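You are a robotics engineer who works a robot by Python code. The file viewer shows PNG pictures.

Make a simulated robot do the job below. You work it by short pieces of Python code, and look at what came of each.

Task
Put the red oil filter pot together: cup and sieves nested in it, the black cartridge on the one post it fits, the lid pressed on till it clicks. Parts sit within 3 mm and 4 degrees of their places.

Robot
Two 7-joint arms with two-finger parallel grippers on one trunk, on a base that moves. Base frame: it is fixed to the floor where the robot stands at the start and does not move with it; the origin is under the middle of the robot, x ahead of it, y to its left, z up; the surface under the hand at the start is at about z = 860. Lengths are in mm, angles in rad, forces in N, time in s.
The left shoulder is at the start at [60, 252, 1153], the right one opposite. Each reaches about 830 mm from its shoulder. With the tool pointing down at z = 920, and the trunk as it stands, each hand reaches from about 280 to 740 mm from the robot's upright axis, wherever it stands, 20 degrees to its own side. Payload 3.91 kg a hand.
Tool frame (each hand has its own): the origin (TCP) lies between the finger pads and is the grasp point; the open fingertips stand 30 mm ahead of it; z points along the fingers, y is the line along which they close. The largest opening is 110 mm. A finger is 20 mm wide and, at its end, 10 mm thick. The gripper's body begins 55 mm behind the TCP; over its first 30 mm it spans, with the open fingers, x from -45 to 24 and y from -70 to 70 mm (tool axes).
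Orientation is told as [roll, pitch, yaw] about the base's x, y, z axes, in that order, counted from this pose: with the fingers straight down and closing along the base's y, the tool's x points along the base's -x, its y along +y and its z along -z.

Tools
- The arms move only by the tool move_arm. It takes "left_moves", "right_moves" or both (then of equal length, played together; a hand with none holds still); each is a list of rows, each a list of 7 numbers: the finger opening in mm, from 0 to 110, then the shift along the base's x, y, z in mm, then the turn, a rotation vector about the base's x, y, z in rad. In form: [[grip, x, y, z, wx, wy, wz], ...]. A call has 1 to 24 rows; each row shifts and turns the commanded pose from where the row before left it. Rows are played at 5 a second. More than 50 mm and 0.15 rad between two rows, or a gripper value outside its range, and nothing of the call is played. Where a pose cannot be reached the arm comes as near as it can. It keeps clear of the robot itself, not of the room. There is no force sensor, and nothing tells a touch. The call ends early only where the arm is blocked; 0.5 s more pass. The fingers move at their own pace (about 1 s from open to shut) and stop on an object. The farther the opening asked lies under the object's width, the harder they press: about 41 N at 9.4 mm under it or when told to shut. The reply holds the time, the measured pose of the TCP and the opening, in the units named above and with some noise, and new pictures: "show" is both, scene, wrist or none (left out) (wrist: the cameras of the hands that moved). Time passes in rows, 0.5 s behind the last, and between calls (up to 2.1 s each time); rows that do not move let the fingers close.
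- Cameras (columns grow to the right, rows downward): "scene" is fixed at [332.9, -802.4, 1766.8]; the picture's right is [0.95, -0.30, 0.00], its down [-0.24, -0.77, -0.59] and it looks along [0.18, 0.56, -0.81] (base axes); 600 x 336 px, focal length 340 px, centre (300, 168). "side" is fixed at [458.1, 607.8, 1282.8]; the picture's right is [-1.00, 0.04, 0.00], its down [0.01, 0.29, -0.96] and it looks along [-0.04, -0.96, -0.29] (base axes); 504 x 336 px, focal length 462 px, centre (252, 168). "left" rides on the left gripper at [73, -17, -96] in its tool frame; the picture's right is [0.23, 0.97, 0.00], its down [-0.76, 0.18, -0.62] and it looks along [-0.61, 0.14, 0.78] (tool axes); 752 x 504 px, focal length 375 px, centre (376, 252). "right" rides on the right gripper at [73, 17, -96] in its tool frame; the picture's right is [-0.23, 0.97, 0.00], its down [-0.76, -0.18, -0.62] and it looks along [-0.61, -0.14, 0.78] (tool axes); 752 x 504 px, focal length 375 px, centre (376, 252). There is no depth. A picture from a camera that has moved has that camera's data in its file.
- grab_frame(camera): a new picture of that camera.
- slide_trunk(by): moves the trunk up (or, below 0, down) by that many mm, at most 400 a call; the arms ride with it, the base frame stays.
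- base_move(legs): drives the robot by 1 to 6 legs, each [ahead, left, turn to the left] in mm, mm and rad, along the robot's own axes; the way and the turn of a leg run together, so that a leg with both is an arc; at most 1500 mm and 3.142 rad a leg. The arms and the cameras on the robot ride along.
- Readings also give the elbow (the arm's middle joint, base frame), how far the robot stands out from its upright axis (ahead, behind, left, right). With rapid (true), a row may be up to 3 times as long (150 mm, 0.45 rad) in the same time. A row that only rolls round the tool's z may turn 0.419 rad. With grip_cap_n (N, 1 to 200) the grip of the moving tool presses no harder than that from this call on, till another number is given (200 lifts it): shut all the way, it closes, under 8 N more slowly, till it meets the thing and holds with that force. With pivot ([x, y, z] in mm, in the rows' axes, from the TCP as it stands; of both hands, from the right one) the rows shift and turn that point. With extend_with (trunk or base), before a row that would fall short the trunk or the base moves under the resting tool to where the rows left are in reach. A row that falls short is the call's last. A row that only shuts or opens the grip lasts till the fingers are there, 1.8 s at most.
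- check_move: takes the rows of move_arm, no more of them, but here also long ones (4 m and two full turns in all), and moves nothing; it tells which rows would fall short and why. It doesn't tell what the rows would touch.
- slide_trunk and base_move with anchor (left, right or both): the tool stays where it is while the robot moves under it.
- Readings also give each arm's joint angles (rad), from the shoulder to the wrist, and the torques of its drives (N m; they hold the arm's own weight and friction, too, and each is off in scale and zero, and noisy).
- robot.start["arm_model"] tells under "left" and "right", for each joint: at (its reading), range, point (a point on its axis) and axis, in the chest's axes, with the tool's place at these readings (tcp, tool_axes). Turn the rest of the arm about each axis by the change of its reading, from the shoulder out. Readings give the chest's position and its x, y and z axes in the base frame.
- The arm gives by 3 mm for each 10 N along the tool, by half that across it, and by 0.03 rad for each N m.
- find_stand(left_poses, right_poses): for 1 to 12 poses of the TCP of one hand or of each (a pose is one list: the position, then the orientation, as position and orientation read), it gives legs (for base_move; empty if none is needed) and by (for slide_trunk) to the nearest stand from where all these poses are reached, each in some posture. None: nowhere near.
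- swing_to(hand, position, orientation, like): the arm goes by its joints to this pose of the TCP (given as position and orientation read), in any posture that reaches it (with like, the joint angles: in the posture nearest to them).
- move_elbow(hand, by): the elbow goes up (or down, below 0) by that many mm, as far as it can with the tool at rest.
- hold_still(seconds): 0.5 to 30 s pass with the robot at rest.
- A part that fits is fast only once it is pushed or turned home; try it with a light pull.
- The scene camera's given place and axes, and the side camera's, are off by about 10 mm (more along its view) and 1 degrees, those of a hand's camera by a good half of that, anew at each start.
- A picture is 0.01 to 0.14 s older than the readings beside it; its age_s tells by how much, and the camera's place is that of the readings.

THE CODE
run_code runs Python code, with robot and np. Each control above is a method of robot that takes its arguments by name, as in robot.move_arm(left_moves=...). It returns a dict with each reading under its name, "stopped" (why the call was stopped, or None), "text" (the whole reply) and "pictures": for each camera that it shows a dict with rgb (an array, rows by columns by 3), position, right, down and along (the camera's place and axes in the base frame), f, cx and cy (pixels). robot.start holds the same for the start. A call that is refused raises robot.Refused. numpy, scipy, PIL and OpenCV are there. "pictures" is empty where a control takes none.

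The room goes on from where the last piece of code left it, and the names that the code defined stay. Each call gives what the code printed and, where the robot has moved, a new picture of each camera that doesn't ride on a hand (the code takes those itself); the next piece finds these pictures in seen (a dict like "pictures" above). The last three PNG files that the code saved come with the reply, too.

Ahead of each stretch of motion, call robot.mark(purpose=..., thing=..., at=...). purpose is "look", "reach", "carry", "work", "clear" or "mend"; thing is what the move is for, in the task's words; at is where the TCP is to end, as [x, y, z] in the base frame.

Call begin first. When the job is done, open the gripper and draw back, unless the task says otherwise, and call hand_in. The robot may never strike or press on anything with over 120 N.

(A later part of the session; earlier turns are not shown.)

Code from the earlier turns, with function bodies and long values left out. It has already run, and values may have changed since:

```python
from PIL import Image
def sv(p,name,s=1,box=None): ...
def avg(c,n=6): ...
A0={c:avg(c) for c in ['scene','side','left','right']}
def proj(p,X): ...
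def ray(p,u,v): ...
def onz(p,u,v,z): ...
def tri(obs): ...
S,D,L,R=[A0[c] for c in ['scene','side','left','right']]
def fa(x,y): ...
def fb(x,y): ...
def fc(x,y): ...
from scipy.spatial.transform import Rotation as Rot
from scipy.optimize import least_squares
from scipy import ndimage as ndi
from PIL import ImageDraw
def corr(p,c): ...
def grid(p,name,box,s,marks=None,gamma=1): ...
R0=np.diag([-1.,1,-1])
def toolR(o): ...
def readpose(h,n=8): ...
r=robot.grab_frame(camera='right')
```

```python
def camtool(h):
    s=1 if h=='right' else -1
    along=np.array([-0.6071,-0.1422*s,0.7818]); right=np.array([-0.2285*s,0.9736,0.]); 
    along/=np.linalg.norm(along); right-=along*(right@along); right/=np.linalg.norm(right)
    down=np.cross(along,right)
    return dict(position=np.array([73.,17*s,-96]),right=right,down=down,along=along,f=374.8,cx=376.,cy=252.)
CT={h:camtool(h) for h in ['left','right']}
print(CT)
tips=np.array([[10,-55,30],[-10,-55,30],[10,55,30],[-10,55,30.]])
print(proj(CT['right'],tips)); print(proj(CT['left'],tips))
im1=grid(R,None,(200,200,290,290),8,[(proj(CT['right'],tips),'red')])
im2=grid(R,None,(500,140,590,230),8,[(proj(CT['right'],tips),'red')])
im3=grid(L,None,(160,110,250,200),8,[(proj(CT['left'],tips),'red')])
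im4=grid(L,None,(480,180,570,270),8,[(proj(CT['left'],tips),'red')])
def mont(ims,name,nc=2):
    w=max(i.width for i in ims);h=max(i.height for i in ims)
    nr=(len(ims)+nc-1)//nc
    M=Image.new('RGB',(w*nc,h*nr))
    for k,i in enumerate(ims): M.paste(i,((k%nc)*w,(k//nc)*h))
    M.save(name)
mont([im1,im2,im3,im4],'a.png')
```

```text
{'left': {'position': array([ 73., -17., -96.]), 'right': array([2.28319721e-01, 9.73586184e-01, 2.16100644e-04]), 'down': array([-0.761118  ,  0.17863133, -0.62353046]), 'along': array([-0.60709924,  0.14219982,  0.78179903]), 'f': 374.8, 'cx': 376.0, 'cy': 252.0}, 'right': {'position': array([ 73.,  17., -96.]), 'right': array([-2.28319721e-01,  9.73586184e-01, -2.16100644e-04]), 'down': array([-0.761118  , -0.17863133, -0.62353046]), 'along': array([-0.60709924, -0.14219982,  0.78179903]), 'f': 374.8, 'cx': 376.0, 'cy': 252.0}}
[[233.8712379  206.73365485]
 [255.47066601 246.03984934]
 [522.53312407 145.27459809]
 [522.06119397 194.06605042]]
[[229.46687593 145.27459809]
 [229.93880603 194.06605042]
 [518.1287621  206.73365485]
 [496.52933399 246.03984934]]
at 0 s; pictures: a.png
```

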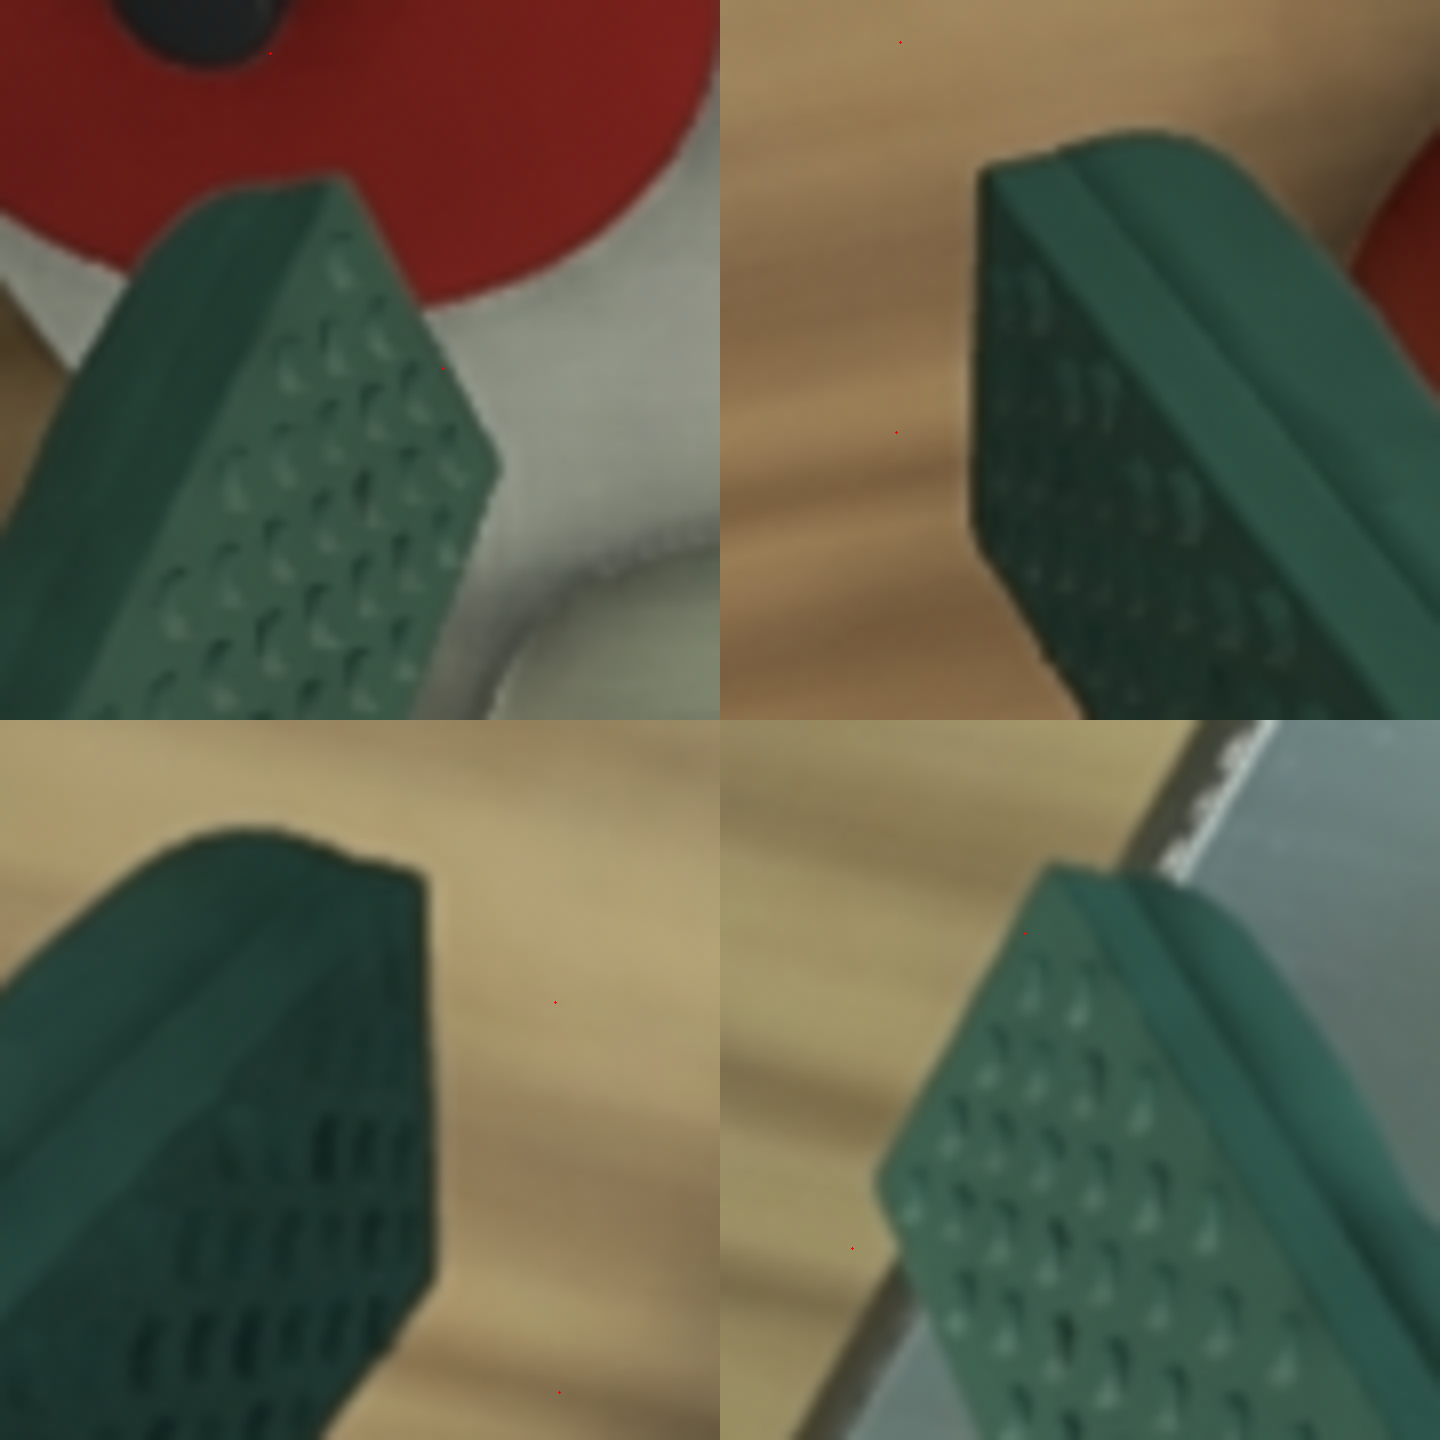

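```python
tipobs={'right':np.array([[242.9,221.6],[262.75,258.5],[532.5,161.0],[531.25,206.25]]),
 'left':np.array([[213.4,129.4],[214.75,180.4],[521.25,197.5],[499,238.1]])}
def fl(x,y): return 195+x/5,150+y/5
def fr(x,y): return 520+x/4,100+y/4
def fs(x,y): return 180+x/7,y/7
pts={
'knob':[('side',*fa(783,192)),('right',*fb(338,555)),('scene',*fc(500,810))],
'cart':[('side',*fa(570,303)),('right',300+390/14,205+478/14),('scene',*fc(675,507))],
'sp':[('side',*fa(846,360)),('right',*fb(899,345)),('scene',*fc(320,398)),('left',22/1.5,69/1.5)],
'bp':[('side',*fa(310,386)),('right',*fb(1077,875)),('scene',*fc(823,235))],
'cp':[('right',270+380/12,270+438/12),('scene',*fc(1037,607))],
'm1':[('side',*fa(1083,481)),('right',623/1.5,59/1.5),('scene',*fc(65,318))],
'm2':[('side',*fa(57,538)),('right',*fb(1338,945)),('scene',*fc(905,40)),('left',252/1.5,412/1.5)],
'm3':[('side',*fa(183,232)),('scene',*fc(1353,765))],
'm4':[('side',*fa(928,205)),('right',196/1.5,213/1.5)],
'l1':[('left',*fl(396,255)),('right',*fr(439,314)),('scene',*fs(686,962))],
'l2':[('left',*fl(424,182)),('right',*fr(378,257)),('scene',*fs(686,1008))],
'l3':[('left',*fl(760,283)),('right',*fr(776,203)),('side',*fa(677,678))],
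'l4':[('left',*fl(768,208)),('side',*fa(680,783))],
}
cams=['scene','side','left','right']
names=list(pts)
X0=np.array([tri([(A0[c],u,v) for c,u,v in pts[n]])[0] for n in names])
def res(x):
    C={c:x[6*i:6*i+6] for i,c in enumerate(cams)}
    X=x[24:24+3*len(names)].reshape(-1,3); w,zt,zm=x[-3:]
    r=[]
    for c in cams:
        k=1 if c in('scene','side') else .6
        r+=list(C[c][:3]/(0.012*k))+list(C[c][3:]/(np.array([7,7,12])*k))
    Q={c:corr(A0[c],C[c]) for c in cams}
    for n,Xi in zip(names,X):
        for c,u,v in pts[n]: r+=list((proj(Q[c],Xi)[0]-[u,v])/0.5)
        if n[0]=='m': r.append((Xi[2]-zm)/0.3)
    t=np.array([[w,-55,zt],[-w,-55,zt],[w,55,zt],[-w,55,zt]])
    for h in ['left','right']: r+=list(((proj(corr(CT[h],C[h]),t)-tipobs[h])/0.5).ravel())
    r+=[(w-10)/1,(zt-30)/1,(zm-863)/10]
    return np.array(r)
x0=np.concatenate([np.zeros(24),X0.ravel(),[10,30,863]])
s=least_squares(res,x0,loss='soft_l1')
np.set_printoptions(precision=3,suppress=True,linewidth=150)
print(s.cost,s.x[:24].reshape(4,6),s.x[-3:])
for n,Xi in zip(names,s.x[24:-3].reshape(-1,3)): print(n,Xi.round(1))
print(s.fun.round(1))
CC={c:s.x[6*i:6*i+6] for i,c in enumerate(cams)}
```

```text
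18.637880355703874 [[  0.02   -0.002  -0.008  -1.54   -0.254 -28.782]
 [ -0.016   0.007   0.     -2.047   8.229   2.318]
 [  0.007  -0.     -0.006   2.185   3.907   8.819]
 [  0.003   0.      0.005  -3.519  -4.81    0.279]] [  9.527  29.851 862.466]
knob [ 416.8 -543.5  902.8]
cart [ 524.2 -439.7  882. ]
sp [ 396.2 -350.3  884.1]
bp [ 631.  -336.9  882.7]
cp [ 645.5 -524.7  887.8]
m1 [ 301.2 -269.1  862.5]
m2 [ 716.9 -235.1  862.5]
m3 [ 745.8 -611.7  862.5]
m4 [ 330.7 -643.9  862.5]
l1 [481.7 -59.8 943.2]
l2 [480.3 -60.2 909.4]
l3 [468.9  25.1 941.7]
l4 [468.5  24.8 907.4]
[ 1.7 -0.2 -0.7 -0.2 -0.  -2.4 -1.3  0.5  0.  -0.3  1.2  0.2  0.9 -0.1 -0.8  0.5  0.9  1.2  0.5  0.   0.7 -0.8 -1.1  0.   0.2  0.1 -0.   0.1  0.1
 -0.  -0.4 -0.3 -0.  -0.4  0.2 -0.1  0.   1.5  0.1 -2.7 -0.3  0.  -0.8  4.1  1.   0.5  0.1  0.5  0.4 -0.   0.2  0.2 -0.2  0.3  0.5 -0.1  0.1  0.
  0.7  0.1 -0.   0.1 -0.2 -0.3  0.1  0.6 -0.5  0.4 -0.5  0.  -0.3 -0.  -0.2  0.2  0.  -0.4 -0.6  0.  -0.2 -0.1  0.1  0.3 -0.3 -0.1 -0.7 -0.3  0.1
 -0.2 -0.   0.3 -0.5  0.2  0.  -1.1  0.2  0.5 -0.3 -0.   0.1 -0.1 -0.1 -0.1 -0.  -0.7  0.3 -0.6 -0.2  0.8 -0.   0.6 -0.2  0.9  0.4  0.2 -0.4 -0.6
  0.1 -0.2 -0.5 -0.1 -0.1]
at 0 s; pictures: none, as the robot has not moved
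```

```python
Q={c:corr(A0[c],CC[c]) for c in cams}
def circ(c,n=180,a0=0,a1=2*np.pi,N=None):
    t=np.linspace(a0,a1,n,endpoint=False)
    return np.stack([c[0]+c[3]*np.cos(t),c[1]+c[3]*np.sin(t),c[2]+0*t],1)
def cres(p,uv,c):
    # signed pixel distance of uv to projected horizontal circle c=(x,y,z,r)
    uv=np.atleast_2d(uv)
    d=p['along']+np.outer((uv[:,0]-p['cx'])/p['f'],p['right'])+np.outer((uv[:,1]-p['cy'])/p['f'],p['down'])
    X=p['position']+d*((c[2]-p['position'][2])/d[:,2])[:,None]
    t=np.arctan2(X[:,1]-c[1],X[:,0]-c[0])
    f=lambda t,r: proj(p,np.stack([c[0]+r*np.cos(t),c[1]+r*np.sin(t),c[2]+0*t],1))
    for _ in range(2):
        a=f(t,c[3]);T=(f(t+1e-4,c[3])-a)/1e-4
        t=t+np.clip(((uv-a)*T).sum(1)/(T*T).sum(1),-.3,.3)
    a=f(t,c[3]);T=(f(t+1e-4,c[3])-a);T/=np.linalg.norm(T,axis=1)[:,None]
    return (uv-a)[:,0]*T[:,1]-(uv-a)[:,1]*T[:,0]
def fitc(obs,c0):
    s=least_squares(lambda c:np.concatenate([cres(p,np.array(uv),c) for p,uv in obs]),c0,loss='soft_l1')
    return s.x,np.abs(s.fun).max()
def m(f,l): return [f(*a) for a in l]
C0={}
C0['cup_o']=fitc([(Q['side'],m(fa,[(176,162),(491,148),(340,109),(320,205)])),(Q['right'],m(fb,[(428,1045),(824,1080),(600,932),(660,1192)])),(Q['scene'],m(fc,[(856,560),(1270,590),(1030,382),(1085,770)]))],[645,-525,935,80])
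C0['cup_i']=fitc([(Q['right'],m(fb,[(452,1045),(800,1080),(600,950),(660,1178)])),(Q['scene'],m(fc,[(880,560),(1244,590),(1030,405),(1085,744)]))],[645,-525,935,75])
C0['st_o']=fitc([(Q['side'],m(fa,[(671,320),(1022,318),(850,257),(850,386)])),(Q['right'],m(fb,[(631,340),(1162,350),(900,93),(900,600)])),(Q['scene'],m(fc,[(127,390),(507,370),(325,208),(310,551)]))],[396,-350,900,80])
C0['st_i']=fitc([(Q['side'],m(fa,[(703,320),(990,315)])),(Q['right'],m(fb,[(678,340),(1115,350),(900,147),(900,564)])),(Q['scene'],m(fc,[(161,390),(470,370),(325,238),(310,518)]))],[396,-350,900,65])
C0['bl_o']=fitc([(Q['side'],m(fa,[(125,398),(330,316),(488,365)])),(Q['right'],m(fb,[(886,880),(1275,865),(1100,728),(1070,1018)])),(Q['scene'],m(fc,[(650,225),(1003,245),(815,84),(840,392)]))],[631,-337,885,80])
C0['bl_i']=fitc([(Q['right'],m(fb,[(930,880),(1230,865),(1100,766),(1070,992)])),(Q['scene'],m(fc,[(690,225),(964,245),(815,117),(840,353)]))],[631,-337,885,65])
C0['lid']=fitc([(Q['side'],m(fa,[(630,238),(938,235),(740,186)])),(Q['right'],m(fb,[(104,455),(604,540),(300,286),(460,712)])),(Q['scene'],m(fc,[(284,850),(715,835),(505,623)]))],[417,-543,880,85])
C0['pot_o']=fitc([(Q['side'],m(fa,[(166,505),(699,480),(450,374),(400,598)])),(Q['left'],m(fl,[(227,550),(872,620),(520,334),(590,823)])),(Q['scene'],m(fs,[(605,800),(925,795),(770,682),(770,908)])),(Q['right'],m(fr,[(840,283),(480,465),(800,675)]))],[545,-15,1000,80])
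C0['cart']=fitc([(Q['side'],m(fa,[(513,306),(628,303),(570,284)])),(Q['right'],[(300+x/14,205+y/14) for x,y in[(125,450),(652,460),(370,262),(410,672)]]),(Q['scene'],m(fc,[(607,510),(743,510),(675,448)]))],[524,-440,882,27])
for k,v in C0.items(): print(k,v[0].round(1),round(v[1],2))
```

```text
cup_o [ 646.4 -526.1  932.9   78.4] 1.01
cup_i [ 646.4 -526.2  933.2   68.8] 0.45
st_o [ 397.  -350.6  907.    78.4] 0.61
st_i [ 396.4 -350.7  908.9   64.4] 0.33
bl_o [ 631.9 -336.5  886.5   77.9] 0.64
bl_i [ 632.  -336.6  887.1   60.5] 0.59
lid [ 416.8 -542.8  881.5   81.1] 0.28
pot_o [537.6  -7.8 992.3  76. ] 1.21
cart [ 523.9 -439.8  881.6   27.5] 0.53
at 0 s; pictures: none, as the robot has not moved
```

```python
def edges(p,c,rng=2.5,n=120,sig=0.6,mask=None,thr=6,pol=None):
    img=p.get('_f')
    if img is None:
        img=np.stack([ndi.gaussian_filter(p['rgb'][...,k].astype(float),sig) for k in range(3)],-1); p['_f']=img
    X=circ(c,n); uv=proj(p,X); T=np.roll(uv,-1,0)-np.roll(uv,1,0); T/=np.linalg.norm(T,axis=1)[:,None]
    N=np.stack([T[:,1],-T[:,0]],1)
    if ((uv-uv.mean(0))*N).sum()<0: N=-N
    s=np.arange(-rng-.5,rng+.51,.1); out=[]
    H,W=img.shape[:2]
    for i,(a,nn) in enumerate(zip(uv,N)):
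        if mask is not None and not mask(360*i/n,a): continue
        q=a+s[:,None]*nn
        if q.min()<2 or q[:,0].max()>W-2 or q[:,1].max()>H-2: continue
        v=np.stack([ndi.map_coordinates(img[...,k],[q[:,1]-.5,q[:,0]-.5],order=1) for k in range(3)],1)
        dv=v[10:]-v[:-10]
        g=np.linalg.norm(dv,axis=1) if pol is None else dv@np.array(pol,float)
        g=ndi.gaussian_filter1d(g,3,mode='nearest')
        j=g.argmax()
        if j<2 or j>len(g)-3 or g[j]<thr: continue
        out.append(a+s[5+j]*nn)
    return np.array(out).reshape(-1,2)
G={k:v[0].copy() for k,v in C0.items()}
G['pot_i']=G['pot_o']-[0,0,0,3]
ims=[]
for c,box,s_ in [('right',(150,70,480,370),4),('scene',(230,80,430,336),5),('side',(90,130,330,336),5)]:
    grid(Q[c],c+'.png',box,s_,[(proj(Q[c],circ(v,90)),'yellow') for v in G.values()])
poses=[[646,-526,897,0,0,0],[646,-526,1070,0,0,0],[538,-8,1120,0,0,0],[538,-8,955,0,0,0],[397,-350,897,0,0,0],[632,-336,897,0,0,0],[417,-543,910,0,0,0],[524,-440,897,0,0,0]]
print(robot.find_stand(right_poses=poses))
cur=np.array([299.5,-312.7,1236])
for p in poses:
    print(p,robot.check_move(right_moves=[[40,*(np.array(p[:3])-cur),0,0,0]])['text'])
```

```text
{'stopped': None, 'text': 'legs: [[0.0, 0.0, 0.524]]\nby: 0.0', 'legs': [[0.0, 0.0, 0.524]], 'by': 0.0, 'pictures': {}}
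[646, -526, 897, 0, 0, 0] right hand would fall short: row 1 (row 1: joint 1, 7 at its end (1 is at the shoulder); short by 81.0 mm and 0.0 rad; the last pose is in reach with the trunk moved by -50.0 mm; with extend_with the robot looks for a place from which the rows are in reach)
[646, -526, 1070, 0, 0, 0] right hand would fall short: row 1 (row 1: joint 7 at its end (1 is at the shoulder); short by 82.0 mm and 0.0 rad; no clear posture reaches the last pose from here; it does with the base 100.0 mm ahead and 0.0 to the left; it does with the tool turned by [0.0, -0.524, 0.0] rad about the base axes; with extend_with the robot looks for a place from which the rows are in reach)
[538, -8, 1120, 0, 0, 0] right hand would fall short: row 1 (row 1: joint 2 at its end (1 is at the shoulder); short by 163.0 mm and 0.0 rad; another posture of the arm reaches the last pose; with extend_with the robot looks for a place from which the rows are in reach)
[538, -8, 955, 0, 0, 0] right hand would fall short: row 1 (row 1: joint 2 at its end (1 is at the shoulder); short by 174.0 mm and 0.0 rad; another posture of the arm reaches the last pose; with extend_with the robot looks for a place from which the rows are in reach)
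[397, -350, 897, 0, 0, 0] every row is in reach
[632, -336, 897, 0, 0, 0] every row is in reach
[417, -543, 910, 0, 0, 0] every row is in reach
[524, -440, 897, 0, 0, 0] every row is in reach
at 0 s; pictures: scene, side, right.png, scene.png, side.png
```

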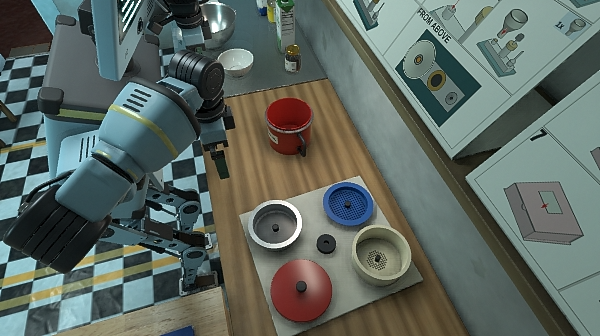

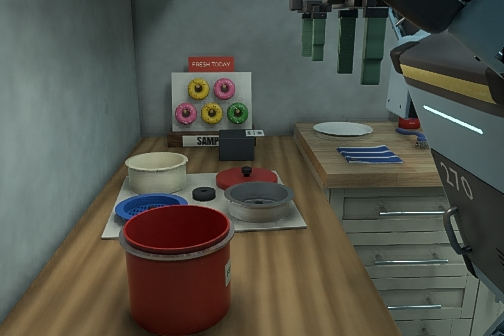

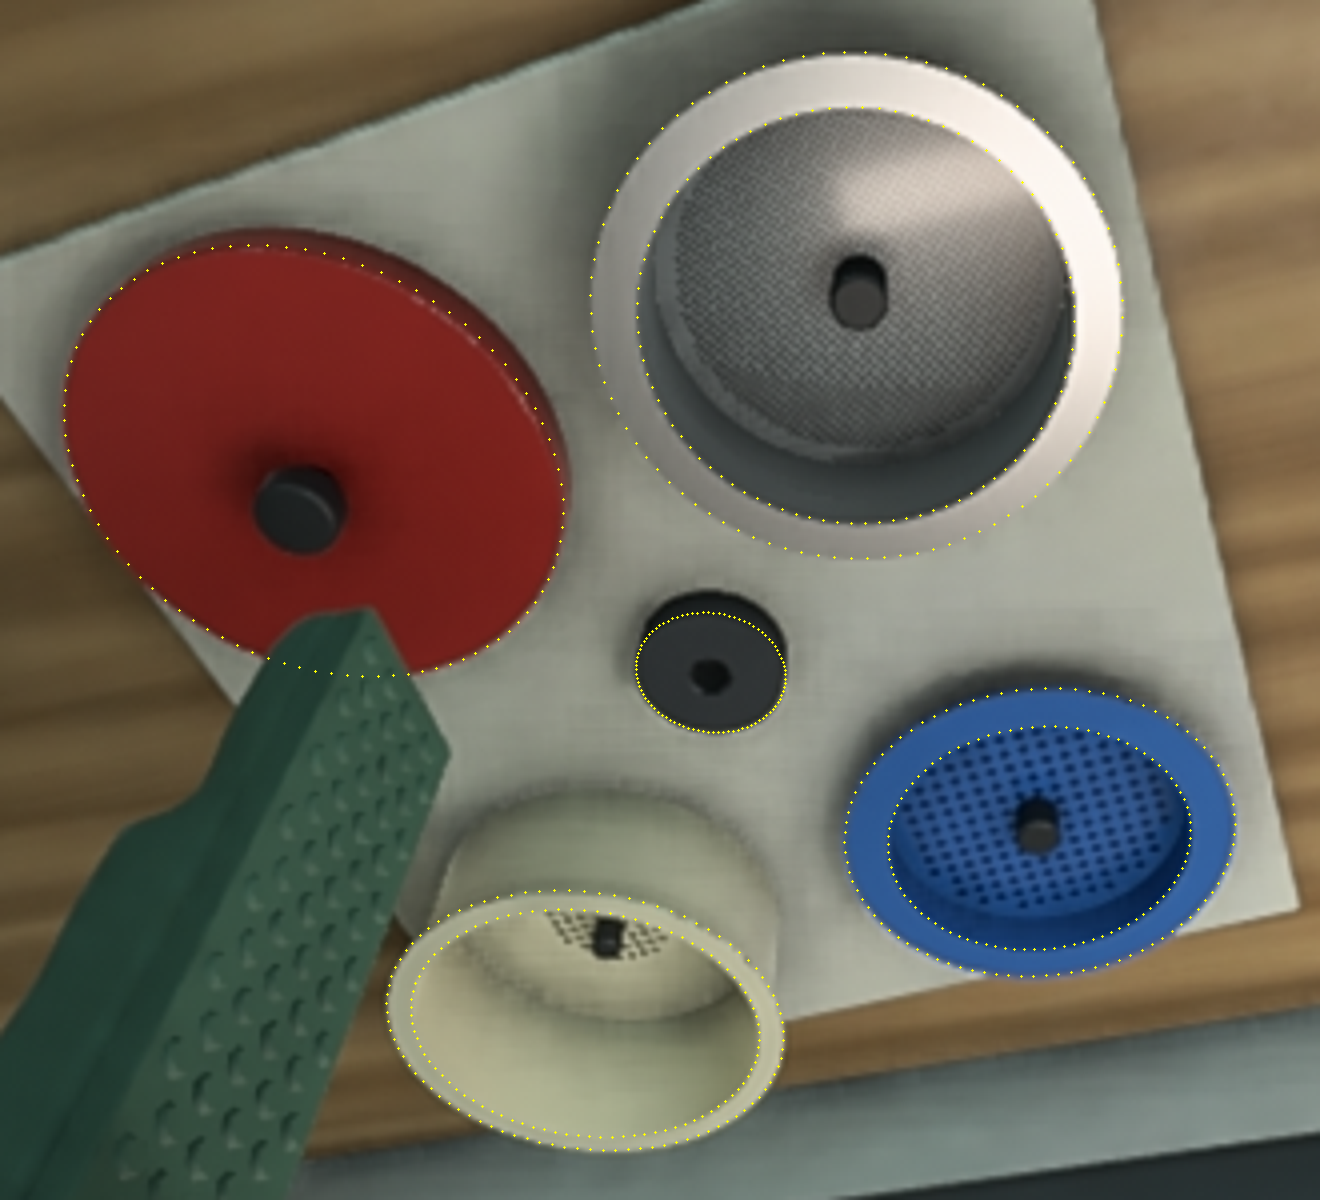

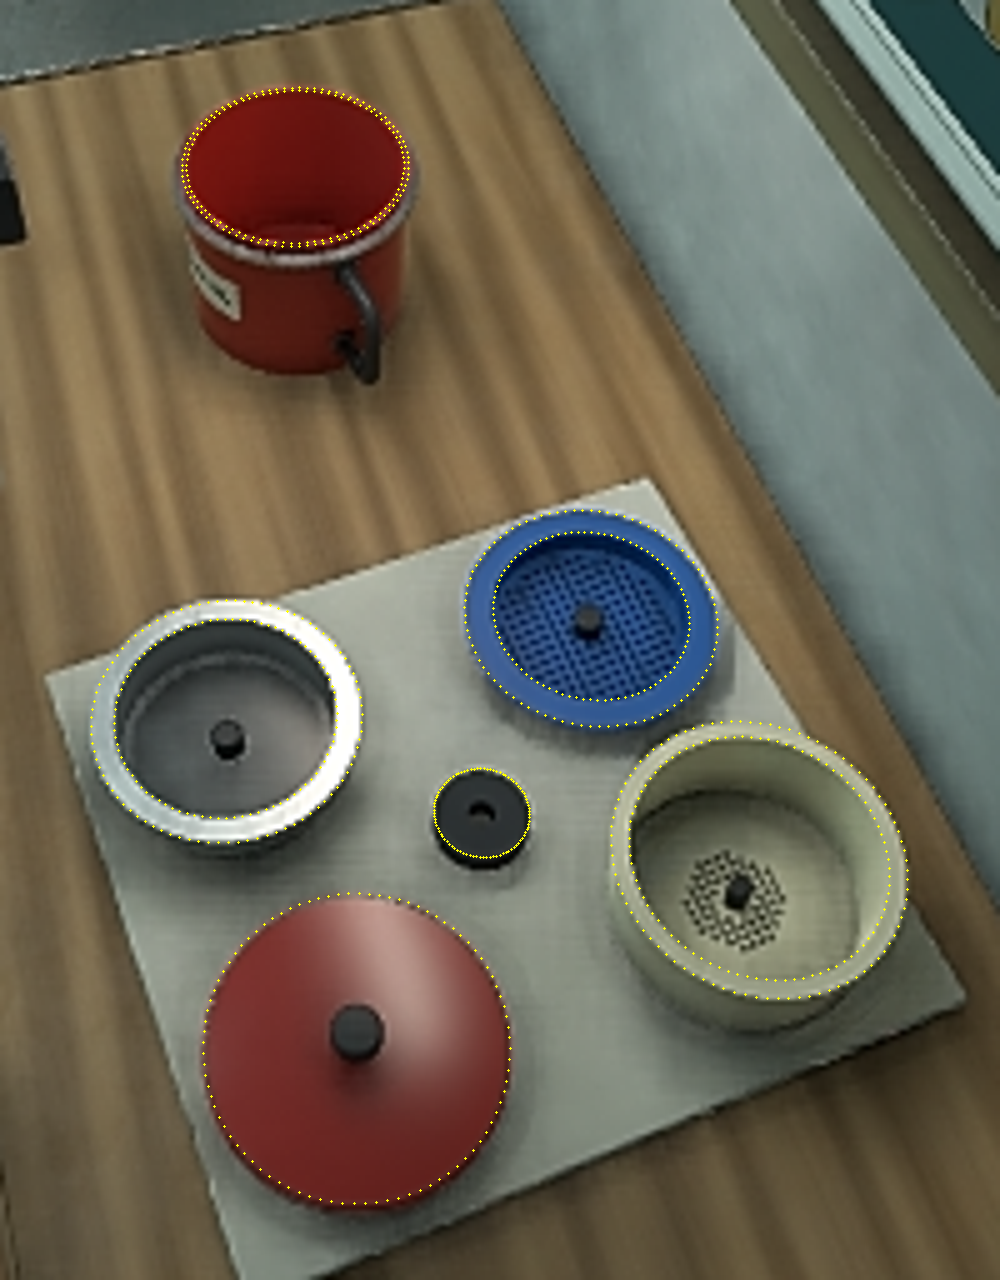

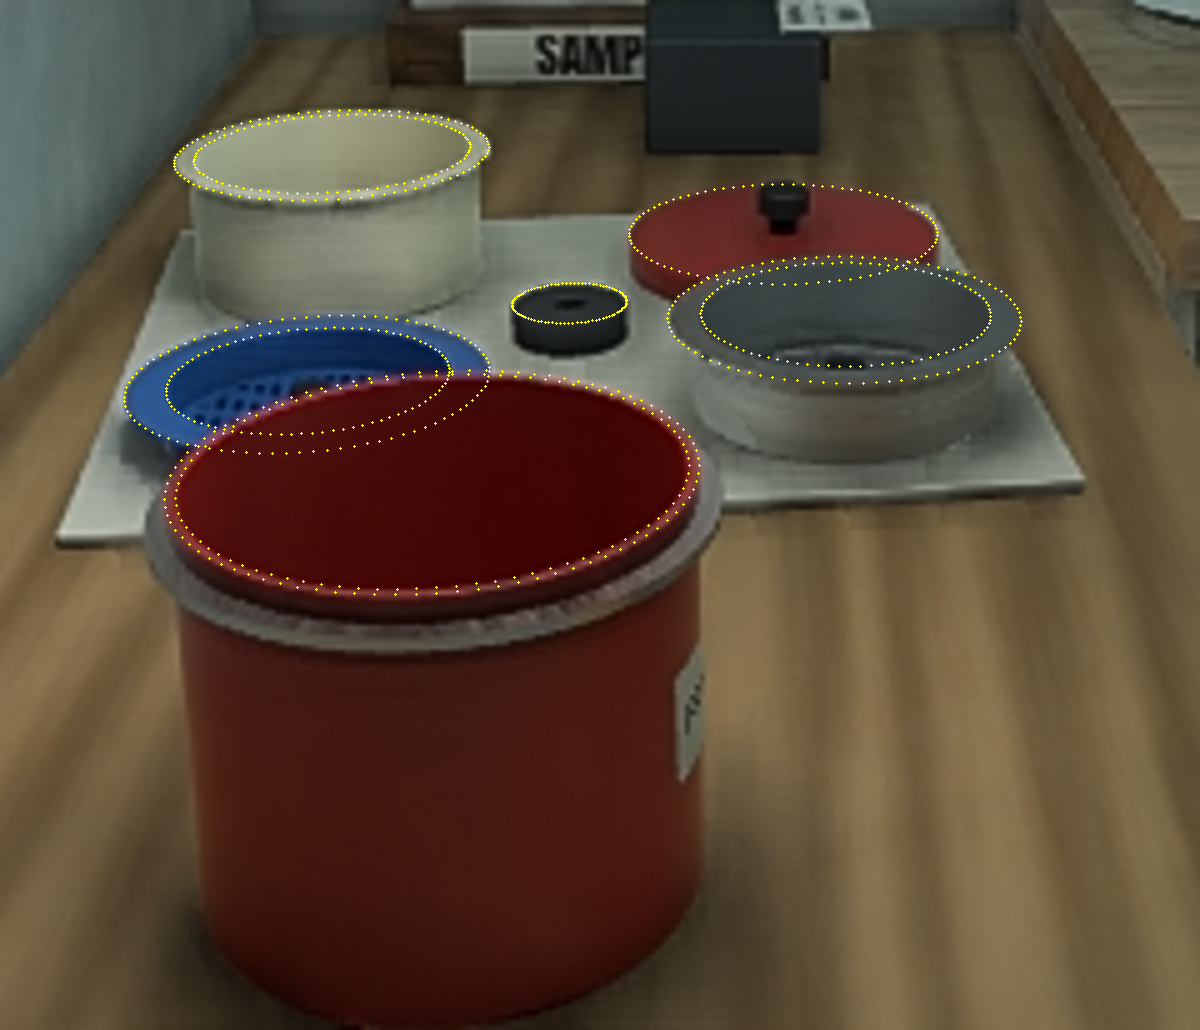

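```python
AM=robot.start['arm_model']
def fk(h,q,chest=None,full=False):
    m=AM[h]; Rm=np.eye(3); t=np.zeros(3); P_=[]
    for i in range(7):
        a=np.array(m['axis'][i]); p=np.array(m['point'][i]); P_.append(Rm@p+t)
        Ri=Rot.from_rotvec(a/np.linalg.norm(a)*(q[i]-m['at'][i])).as_matrix()
        t=t+Rm@(p-Ri@p); Rm=Rm@Ri
    pos=Rm@np.array(m['tcp'])+t; Rt=Rm@np.array(m['tool_axes']).T
    if chest is not None:
        cp,cR=chest; pos=cp+cR@pos; Rt=cR@Rt; P_=[cp+cR@p for p in P_]
    return (pos,Rt,np.array(P_)) if full else (pos,Rt)
ch0=(np.array(robot.start['chest position']),np.array(robot.start['chest axes']).T)
print(fk('right',AM['right']['at'],ch0,True))
print(fk('left',AM['left']['at'],ch0,True))
rng=np.array(AM['right']['range'])
def ik(h,pos,yaw,chest,q0,w=0.0):
    Rt=toolR([0,0,yaw])
    def f(q):
        p,Rr=fk(h,q,chest)
        return np.concatenate([(p-pos),200*Rot.from_matrix(Rr@Rt.T).as_rotvec(),w*(q-q0)])
    s=least_squares(f,np.clip(q0,rng[:,0]+.03,rng[:,1]-.03),bounds=(rng[:,0]+.02,rng[:,1]-.02),max_nfev=60)
    return s.x,np.linalg.norm(s.fun[:6])
for yaw in [-.6,-.3,0,.3,.6,.9,1.2,1.57]:
    print(yaw)
    for p in poses[:4]:
        print('  ',p[:3],robot.check_move(right_moves=[[40,*(np.array(p[:3])-cur),0,0,yaw]])['text'][:230])
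```

```text
ort: row 1 (row 1: joint 1, 2 at its end (1 is at the shoulder); short by 11.0 mm and 0.017 rad; the last pose is in reach with the trunk moved by -50.0 mm; with extend_with the robot looks for a place from
   [646, -526, 1070] right hand would fall short: row 1 (row 1: joint 2 at its end (1 is at the shoulder); short by 18.0 mm and 0.017 rad; no clear posture reaches the last pose from here; it does with the base 100.0 mm ahead and 0.0 to the left; it d
   [538, -8, 1120] right hand would fall short: row 1 (row 1: joint 2 at its end (1 is at the shoulder); short by 163.0 mm and 0.227 rad; another posture of the arm reaches the last pose; with extend_with the robot looks for a place from which the r
   [538, -8, 955] right hand would fall short: row 1 (row 1: joint 2 at its end (1 is at the shoulder); short by 173.0 mm and 0.209 rad; another posture of the arm reaches the last pose; with extend_with the robot looks for a place from which the r
-0.3
   [646, -526, 897] right hand would fall short: row 1 (row 1: joint 1, 7 at its end (1 is at the shoulder); short by 21.0 mm and 0.017 rad; the last pose is in reach with the trunk moved by -50.0 mm; with extend_with the robot looks for a place from
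   [646, -526, 1070] right hand would fall short: row 1 (row 1: joint 7 at its end (1 is at the shoulder); short by 27.0 mm and 0.017 rad; no clear posture reaches the last pose from here; it does with the base 100.0 mm ahead and 0.0 to the left; it d
   [538, -8, 1120] right hand would fall short: row 1 (row 1: joint 2 at its end (1 is at the shoulder); short by 163.0 mm and 0.122 rad; another posture of the arm reaches the last pose; with extend_with the robot looks for a place from which the r
   [538, -8, 955] right hand would fall short: row 1 (row 1: joint 2 at its end (1 is at the shoulder); short by 174.0 mm and 0.105 rad; another posture of the arm reaches the last pose; with extend_with the robot looks for a place from which the r
0
   [646, -526, 897] right hand would fall short: row 1 (row 1: joint 1, 7 at its end (1 is at the shoulder); short by 81.0 mm and 0.0 rad; the last pose is in reach with the trunk moved by -50.0 mm; with extend_with the robot looks for a place from w
   [646, -526, 1070] right hand would fall short: row 1 (row 1: joint 7 at its end (1 is at the shoulder); short by 82.0 mm and 0.0 rad; no clear posture reaches the last pose from here; it does with the base 100.0 mm ahead and 0.0 to the left; it doe
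   [538, -8, 1120] right hand would fall short: row 1 (row 1: joint 2 at its end (1 is at the shoulder); short by 163.0 mm and 0.0 rad; another posture of the arm reaches the last pose; with extend_with the robot looks for a place from which the row
   [538, -8, 955] right hand would fall short: row 1 (row 1: joint 2 at its end (1 is at the shoulder); short by 174.0 mm and 0.0 rad; another posture of the arm reaches the last pose; with extend_with the robot looks for a place from which the row
0.3
   [646, -526, 897] right hand would fall short: row 1 (row 1: joint 7 at its end (1 is at the shoulder); short by 164.0 mm and 0.105 rad; the last pose is in reach with the trunk moved by -50.0 mm; with extend_with the robot looks for a place from w
   [646, -526, 1070] right hand would fall short: row 1 (row 1: joint 7 at its end (1 is at the shoulder); short by 143.0 mm and 0.105 rad; no clear posture reaches the last pose from here; it does with the base 100.0 mm ahead and 0.0 to the left; it 
   [538, -8, 1120] right hand would fall short: row 1 (row 1: joint 2 at its end (1 is at the shoulder); short by 163.0 mm and 0.122 rad; another posture of the arm reaches the last pose; with extend_with the robot looks for a place from which the r
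   [538, -8, 955] right hand would fall short: row 1 (row 1: joint 2 at its end (1 is at the shoulder); short by 172.0 mm and 0.105 rad; another posture of the arm reaches the last pose; with extend_with the robot looks for a place from which the r
0.6
   [646, -526, 897] right hand would fall short: row 1 (row 1: joint 7 at its end (1 is at the shoulder); short by 226.0 mm and 0.262 rad; the last pose is in reach with the trunk moved by -50.0 mm; with extend_with the robot looks for a place from w
   [646, -526, 1070] right hand would fall short: row 1 (row 1: joint 6, 7 at its end (1 is at the shoulder); short by 192.0 mm and 0.262 rad; no clear posture reaches the last pose from here; it does with the base 100.0 mm ahead and 0.0 to the left; 
   [538, -8, 1120] right hand would fall short: row 1 (row 1: joint 2 at its end (1 is at the shoulder); short by 163.0 mm and 0.227 rad; another posture of the arm reaches the last pose; with extend_with the robot looks for a place from which the r
   [538, -8, 955] right hand would fall short: row 1 (row 1: joint 2 at its end (1 is at the shoulder); short by 172.0 mm and 0.209 rad; another posture of the arm reaches the last pose; with extend_with the robot looks for a place from which the r
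0.9
   [646, -526, 897] right hand would fall short: row 1 (row 1: joint 7 at its end (1 is at the shoulder); short by 274.0 mm and 0.454 rad; the last pose is in reach with the trunk moved by -50.0 mm; with extend_with the robot looks for a place from w
   [646, -526, 1070] right hand would fall short: row 1 (row 1: joint 6, 7 at its end (1 is at the shoulder); short by 229.0 mm and 0.471 rad; no clear posture reaches the last pose from here; it does with the base 100.0 mm ahead and 0.0 to the left; 
   [538, -8, 1120] right hand would fall short: row 1 (row 1: joint 2 at its end (1 is at the shoulder); short by 163.0 mm and 0.367 rad; another posture of the arm reaches the last pose; with extend_with the robot looks for a place from which the r
   [538, -8, 955] right hand would fall short: row 1 (row 1: joint 2 at its end (1 is at the shoulder); short by 172.0 mm and 0.314 rad; another posture of the arm reaches the last pose; with extend_with the robot looks for a place from which the r
1.2
   [646, -526, 897] right hand would fall short: row 1 (row 1: joint 7 at its end (1 is at the shoulder); short by 309.0 mm and 0.716 rad; the last pose is in reach with the trunk moved by -50.0 mm; with extend_with the robot looks for a place from w
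   [646, -526, 1070] right hand would fall short: row 1 (row 1: joint 6, 7 at its end (1 is at the shoulder); short by 252.0 mm and 0.681 rad; no clear posture reaches the last pose from here; it does with the base 100.0 mm ahead and 0.0 to the left; 
   [538, -8, 1120] right hand would fall short: row 1 (row 1: joint 2 at its end (1 is at the shoulder); short by 163.0 mm and 0.489 rad; another posture of the arm reaches the last pose; with extend_with the robot looks for a place from which the r
   [538, -8, 955] right hand would fall short: row 1 (row 1: joint 2 at its end (1 is at the shoulder); short by 172.0 mm and 0.436 rad; another posture of the arm reaches the last pose; with extend_with the robot looks for a place from which the r
1.57
   [646, -526, 897] right hand would fall short: row 1 (row 1: joint 7 at its end (1 is at the shoulder); short by 336.0 mm and 0.995 rad; the last pose is in reach with the trunk moved by -50.0 mm; with extend_with the robot looks for a place from w
   [646, -526, 1070] right hand would fall short: row 1 (row 1: joint 6, 7 at its end (1 is at the shoulder); short by 280.0 mm and 0.995 rad; no clear posture reaches the last pose from here; it does with the base 100.0 mm ahead and 0.0 to the left; 
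   [538, -8, 1120] right hand would fall short: row 1 (row 1: joint 2 at its end (1 is at the shoulder); short by 164.0 mm and 0.646 rad; another posture of the arm reaches the last pose; with extend_with the robot looks for a place from which the r
   [538, -8, 955] right hand would fall short: row 1 (row 1: joint 2 at its end (1 is at the shoulder); short by 175.0 mm and 0.576 rad; another posture of the arm reaches the last pose; with extend_with the robot looks for a place from which the r
at 0 s; pictures: scene, side
```

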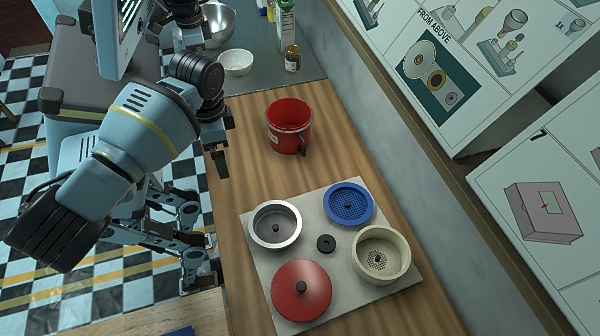

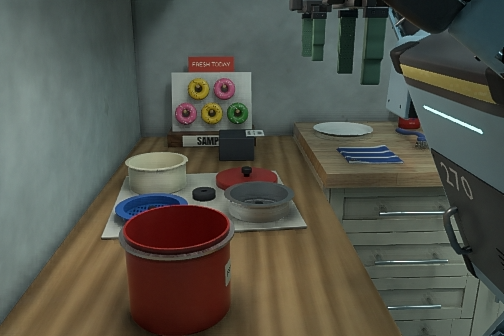

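```python
import time
def fkfast_setup(h):
    m=AM[h]
    return [np.array(a)/np.linalg.norm(a) for a in m['axis']],[np.array(p) for p in m['point']],np.array(m['at']),np.array(m['tcp']),np.array(m['tool_axes']).T
KS={h:fkfast_setup(h) for h in ['left','right']}
def rotm(a,t):
    K=np.array([[0,-a[2],a[1]],[a[2],0,-a[0]],[-a[1],a[0],0]]); return np.eye(3)+np.sin(t)*K+(1-np.cos(t))*K@K
def fkJ(h,q,chest):
    ax,pt,at,tcp,ta=KS[h]; Rm=chest[1].copy(); t=chest[0].copy(); Pp=[];Aa=[]
    for i in range(7):
        Pp.append(Rm@pt[i]+t); Aa.append(Rm@ax[i]); Ri=rotm(ax[i],q[i]-at[i])
        t=t+Rm@(pt[i]-Ri@pt[i]); Rm=Rm@Ri
    pos=Rm@tcp+t; Pp=np.array(Pp);Aa=np.array(Aa)
    J=np.concatenate([np.cross(Aa,pos-Pp).T,200*Aa.T])
    return pos,Rm@ta,J,Pp
def ik2(h,pos,Rt,chest,q0,it=60):
    q=np.array(q0,float)
    for _ in range(it):
        p,Rr,J,Pp=fkJ(h,q,chest)
        e=np.concatenate([pos-p,200*Rot.from_matrix(Rt@Rr.T).as_rotvec()])
        if np.linalg.norm(e)<.3: break
        free=np.ones(7,bool)
        for k in range(3):
            Jf=J*free
            dq=Jf.T@np.linalg.solve(Jf@Jf.T+100*np.eye(6),e)
            bad=((q<=rng[:,0]+.021)&(dq<0))|((q>=rng[:,1]-.021)&(dq>0))
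            if not bad.any(): break
            free&=~bad
        dq*=min(1,.4/np.abs(dq).max()) if np.abs(dq).max()>0 else 1
        q=np.clip(q+dq,rng[:,0]+.02,rng[:,1]-.02)
    return q,np.linalg.norm(e),Pp
rs=np.random.RandomState(0)
def sols(pos,yaw,chest,n=40,h='right'):
    out=[]
    for _ in range(n):
        q,e,Pp=ik2(h,np.array(pos,float),toolR([0,0,yaw]),chest,rs.uniform(rng[:,0],rng[:,1]))
        if e<.5: out.append((q,Pp[3]))
    return sorted(out,key=lambda a:a[0][0])
t=time.time()
print(fkJ('right',AM['right']['at'],ch0)[3])
for pos in [[538,-8,1120],[538,-8,955],[646,-526,897],[646,-526,1000]]:
    print(pos)
    for q,el in sols(pos,0,ch0,30): print('  ',q.round(2),el.round())
print(time.time()-t)
```

```text
[[  59.698 -182.6   1154.188]
 [  59.698 -252.6   1154.188]
 [  56.694 -333.8   1212.18 ]
 [  73.471 -513.2   1362.978]
 [ 153.437 -459.6   1399.076]
 [ 298.903 -312.4   1427.353]
 [ 298.974 -312.4   1372.287]]
[538, -8, 1120]
   [ 2.08  0.08 -1.16  1.22  1.49 -1.99  1.14] [ 392. -251. 1189.]
   [ 2.08  0.08 -1.16  1.22  1.49 -1.98  1.14] [ 392. -252. 1189.]
   [ 2.08  0.08 -1.16  1.22 -1.65  1.98 -2.  ] [ 392. -252. 1189.]
   [ 2.08  0.08 -1.16  1.22  1.49 -1.98  1.14] [ 392. -252. 1189.]
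   [ 2.11  0.09 -1.21  1.22 -1.6   1.95 -2.  ] [ 391. -255. 1198.]
   [ 2.23  0.12 -1.41  1.22  1.71 -1.82  1.13] [ 385. -264. 1230.]
   [ 2.25  0.13 -1.45  1.22 -1.4   1.79 -2.01] [ 383. -265. 1237.]
   [ 2.25  0.13 -1.45  1.22 -1.39  1.79 -2.01] [ 383. -265. 1237.]
   [ 2.79 -0.07 -2.38  1.22 -0.49  1.29 -2.37] [ 311. -208. 1370.]
[538, -8, 955]
   [ 1.65  0.08 -1.05  1.35 -2.06  1.93 -2.06] [ 377. -253. 1049.]
   [ 1.68  0.1  -1.1   1.35 -2.01  1.9  -2.04] [ 380. -259. 1059.]
   [ 1.87  0.16 -1.4   1.35  1.41 -1.69  1.17] [ 391. -278. 1114.]
   [ 2.26  0.12 -1.98  1.35  1.92 -1.27  1.13] [ 386. -264. 1227.]
   [ 2.57 -0.13 -2.51  1.35 -0.58  0.93 -2.3 ] [ 350. -192. 1307.]
[646, -526, 897]
[646, -526, 1000]
6.149828910827637
at 0 s; pictures: none, as the robot has not moved
```

```python
import re
print('counter corner',onz(Q['left'],430+595/3,65/3,860))
print('counter edge',onz(Q['scene'],620/3,560/3,860),onz(Q['scene'],690/3,960/3,860))
print('wall',onz(Q['scene'],985/3,237/3,860),onz(Q['scene'],1400/3,1000/3,860))
print('feet',[onz(Q['scene'],u/3,v/3,20).round() for u,v in [(650,818),(655,855),(540,885),(630,700),(635,742)]])
print('knees',[onz(Q['scene'],u/3,v/3,400).round() for u,v in [(615,765),(598,625)]])
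for z in [700,800,897,980,1050]:
    row=[]
    for x in range(670,860,15):
        t=robot.check_move(right_moves=[[40,x-cur[0],-252-cur[1],z-cur[2],0,0,-.6]])['text']
        mm=re.search(r'trunk moved by (-?[\d.]+)',t)
        row.append((x,'ok' if 'every row' in t else 'post' if 'another posture' in t else mm.group(1) if mm else 'no'))
        if row[-1][1]=='no': break
    print(z,row)
```

```text
counter corner [223.37  278.731 860.   ]
counter edge [ 217.685 -129.784  860.   ] [ 220.106 -560.561  860.   ]
wall [790.062 277.333 860.   ] [ 783.297 -764.647  860.   ]
feet [array([ 97., -75.,  20.]), array([  96., -142.,   20.]), array([ -99., -136.,   20.]), array([ 95., 164.,  20.]), array([92., 76., 20.])]
knees [array([ 110., -142.,  400.]), array([115.,  97., 400.])]
700 [(670, '-150.0'), (685, '-200.0'), (700, '-100.0'), (715, '-150.0'), (730, '-200.0'), (745, '-250.0'), (760, '-300.0'), (775, '-350.0'), (790, '-300.0'), (805, '-300.0'), (820, '-300.0'), (835, '-150.0'), (850, '-150.0')]
800 [(670, 'post'), (685, '-50.0'), (700, '-50.0'), (715, '-100.0'), (730, '-150.0'), (745, '-250.0'), (760, '-150.0'), (775, '-150.0'), (790, '-300.0'), (805, '-300.0'), (820, 'no')]
897 [(670, 'post'), (685, 'post'), (700, 'post'), (715, '-50.0'), (730, 'no')]
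980 [(670, 'post'), (685, 'post'), (700, 'post'), (715, 'no')]
1050 [(670, 'post'), (685, 'post'), (700, '-50.0'), (715, 'no')]
at 0 s; pictures: scene, side
```

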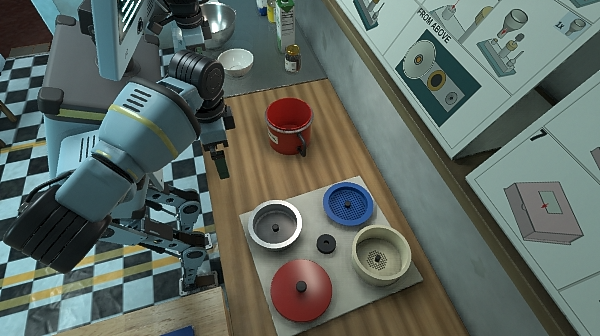

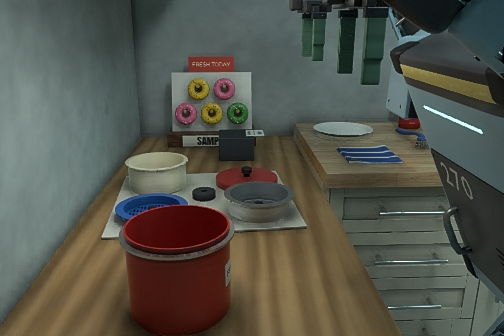

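```python
ch1=(ch0[0]+[50,0,0],ch0[1])
qs=np.array(AM['right']['at'])
def best(pos,yaw,chest,qref,n=25):
    out=[]
    for _ in range(n):
        q,e,Pp=ik2('right',np.array(pos,float),toolR([0,0,yaw]),chest,qref+rs.normal(0,.4,7))
        if e<.5:
            mg=np.minimum(q-rng[:,0],rng[:,1]-q).min()
            out.append((mg,q,Pp[3]))
    return sorted(out,key=lambda a:-a[0])
qref=np.array([2.2,.4,-1.7,1.1,-1.1,1.5,-2.2])
for nm,pos,yaw in [('cup hi',[640,-520,1040],-.7),('cup',[646,-526,899],-.7),('pot hi',[538,-8,1120],0),('pot',[538,-8,958],0),('cart',[524,-440,897],-.6),('steel',[397,-350,897],-.6),('steel',[397,-350,1100],-.6),('blue',[632,-336,897],-.4),('lid',[417,-543,915],-.9)]:
    b=best(pos,yaw,ch1,qref)
    print(nm,[(round(m_,2),q.round(2),el.round()) for m_,q,el in b[:1]])
qt=best([640,-520,1040],-.7,ch1,qref)[0][1]
for t in np.linspace(0,1,11):
    p,Rr,J,Pp=fkJ('right',qs+(qt-qs)*t,ch1); print(round(t,1),p.round(),Rr[:,2].round(2),'elbow',Pp[3].round(),'wrist',Pp[5].round())
```

```text
cup hi [(np.float64(0.43), array([ 2.35,  0.88, -1.99,  0.93, -1.31,  1.58, -2.44]), array([ 333., -493., 1220.]))]
cup [(np.float64(0.55), array([ 1.89,  0.89, -1.58,  0.88, -1.57,  1.45, -2.45]), array([ 341., -492., 1127.]))]
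pot hi [(np.float64(0.46), array([ 2.5 ,  0.19, -1.76,  1.46, -1.09,  1.54, -1.93]), array([ 406., -287., 1305.]))]
pot [(np.float64(0.62), array([ 2.17,  0.22, -1.79,  1.58, -1.41,  1.38, -1.81]), array([ 438., -295., 1201.]))]
cart [(np.float64(0.67), array([ 2.11,  1.23, -1.9 ,  1.74, -1.58,  1.34, -2.04]), array([ 247., -557., 1159.]))]
steel [(np.float64(0.19), array([ 2.4 ,  1.36, -2.24,  2.32, -1.71,  1.31, -1.59]), array([ 202., -574., 1171.]))]
steel [(np.float64(0.21), array([ 2.67,  1.34, -1.81,  2.24, -1.2 ,  1.79, -1.62]), array([ 196., -570., 1212.]))]
blue [(np.float64(0.68), array([ 2.06,  0.8 , -1.85,  1.37, -1.49,  1.33, -2.18]), array([ 363., -470., 1158.]))]
lid [(np.float64(0.63), array([ 1.39,  1.65, -1.14,  1.88, -1.58,  1.38, -2.  ]), array([ 117., -587., 1164.]))]
0.0 [ 349. -312. 1237.] [ 0.  0. -1.] elbow [ 123. -513. 1363.] wrist [ 349. -312. 1427.]
0.1 [ 371. -375. 1240.] [ 0.08  0.17 -0.98] elbow [  98. -542. 1322.] wrist [ 355. -408. 1426.]
0.2 [ 391. -434. 1222.] [ 0.15  0.32 -0.93] elbow [  87. -564. 1275.] wrist [ 361. -496. 1399.]
0.3 [ 413. -480. 1185.] [ 0.2   0.44 -0.88] elbow [  94. -578. 1228.] wrist [ 376. -564. 1352.]
0.4 [ 442. -506. 1137.] [ 0.2   0.53 -0.82] elbow [ 115. -585. 1186.] wrist [ 404. -606. 1293.]
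0.5 [ 478. -512. 1086.] [ 0.17  0.58 -0.8 ] elbow [ 149. -584. 1156.] wrist [ 444. -622. 1237.]
0.6 [ 515. -503. 1041.] [ 0.12  0.58 -0.8 ] elbow [ 191. -577. 1139.] wrist [ 492. -614. 1193.]
0.7 [ 552. -489. 1008.] [ 0.06  0.54 -0.84] elbow [ 235. -562. 1139.] wrist [ 541. -591. 1168.]
0.8 [ 585. -482.  993.] [ 0.    0.42 -0.91] elbow [ 276. -542. 1154.] wrist [ 584. -563. 1165.]
0.9 [ 615. -492. 1001.] [-0.02  0.24 -0.97] elbow [ 310. -518. 1184.] wrist [ 618. -538. 1185.]
1.0 [ 640. -520. 1040.] [ 0. -0. -1.] elbow [ 333. -491. 1226.] wrist [ 640. -520. 1230.]
at 0 s; pictures: none, as the robot has not moved
```

```python
robot.mark(purpose='reach',thing='cup',at=[646,-526,899])
r=robot.base_move(legs=[[50,0,0]])
print(r['text'])
```

```text
clock: 2.6
left_position: [321.3, 16.2, 1236.8]
left_orientation: [-0.002, -0.002, -0.001]
left_width: 110.2
left_joint angles: [2.55, 0.253, -1.229, 1.855, -0.915, 1.827, -1.358]
left_joint torques: [13.68, 1.0, 4.95, -4.6, 0.05, 0.1, -0.07]
left_elbow: [359.0, 309.4, 1330.1]
right_position: [320.8, -311.9, 1236.4]
right_orientation: [0.0, -0.001, -0.003]
right_width: 109.9
right_joint angles: [0.492, 2.192, 0.609, 2.112, -0.696, 1.705, -2.349]
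right_joint torques: [5.48, 8.21, 4.94, -5.05, 0.12, -0.06, -0.06]
right_elbow: [95.6, -514.0, 1362.4]
trunk travel left (down, up): [-415.0, 99.0]
robot x, y, heading: [22.4, 1.1, -0.001]
stands out: [411.0, 284.0, 371.0, 593.0]
chest position: [62.4, 0.1, 1162.4]
chest axes: [[0.9049, 0.0, -0.4256], [0.0, 1.0, 0.0], [0.4256, 0.0, 0.9049]]
stopped in leg 1: the robot was blocked (the scanner: something stands in the base's way); the commanded pose is now the measured one
at 3 s; pictures: scene, side
```

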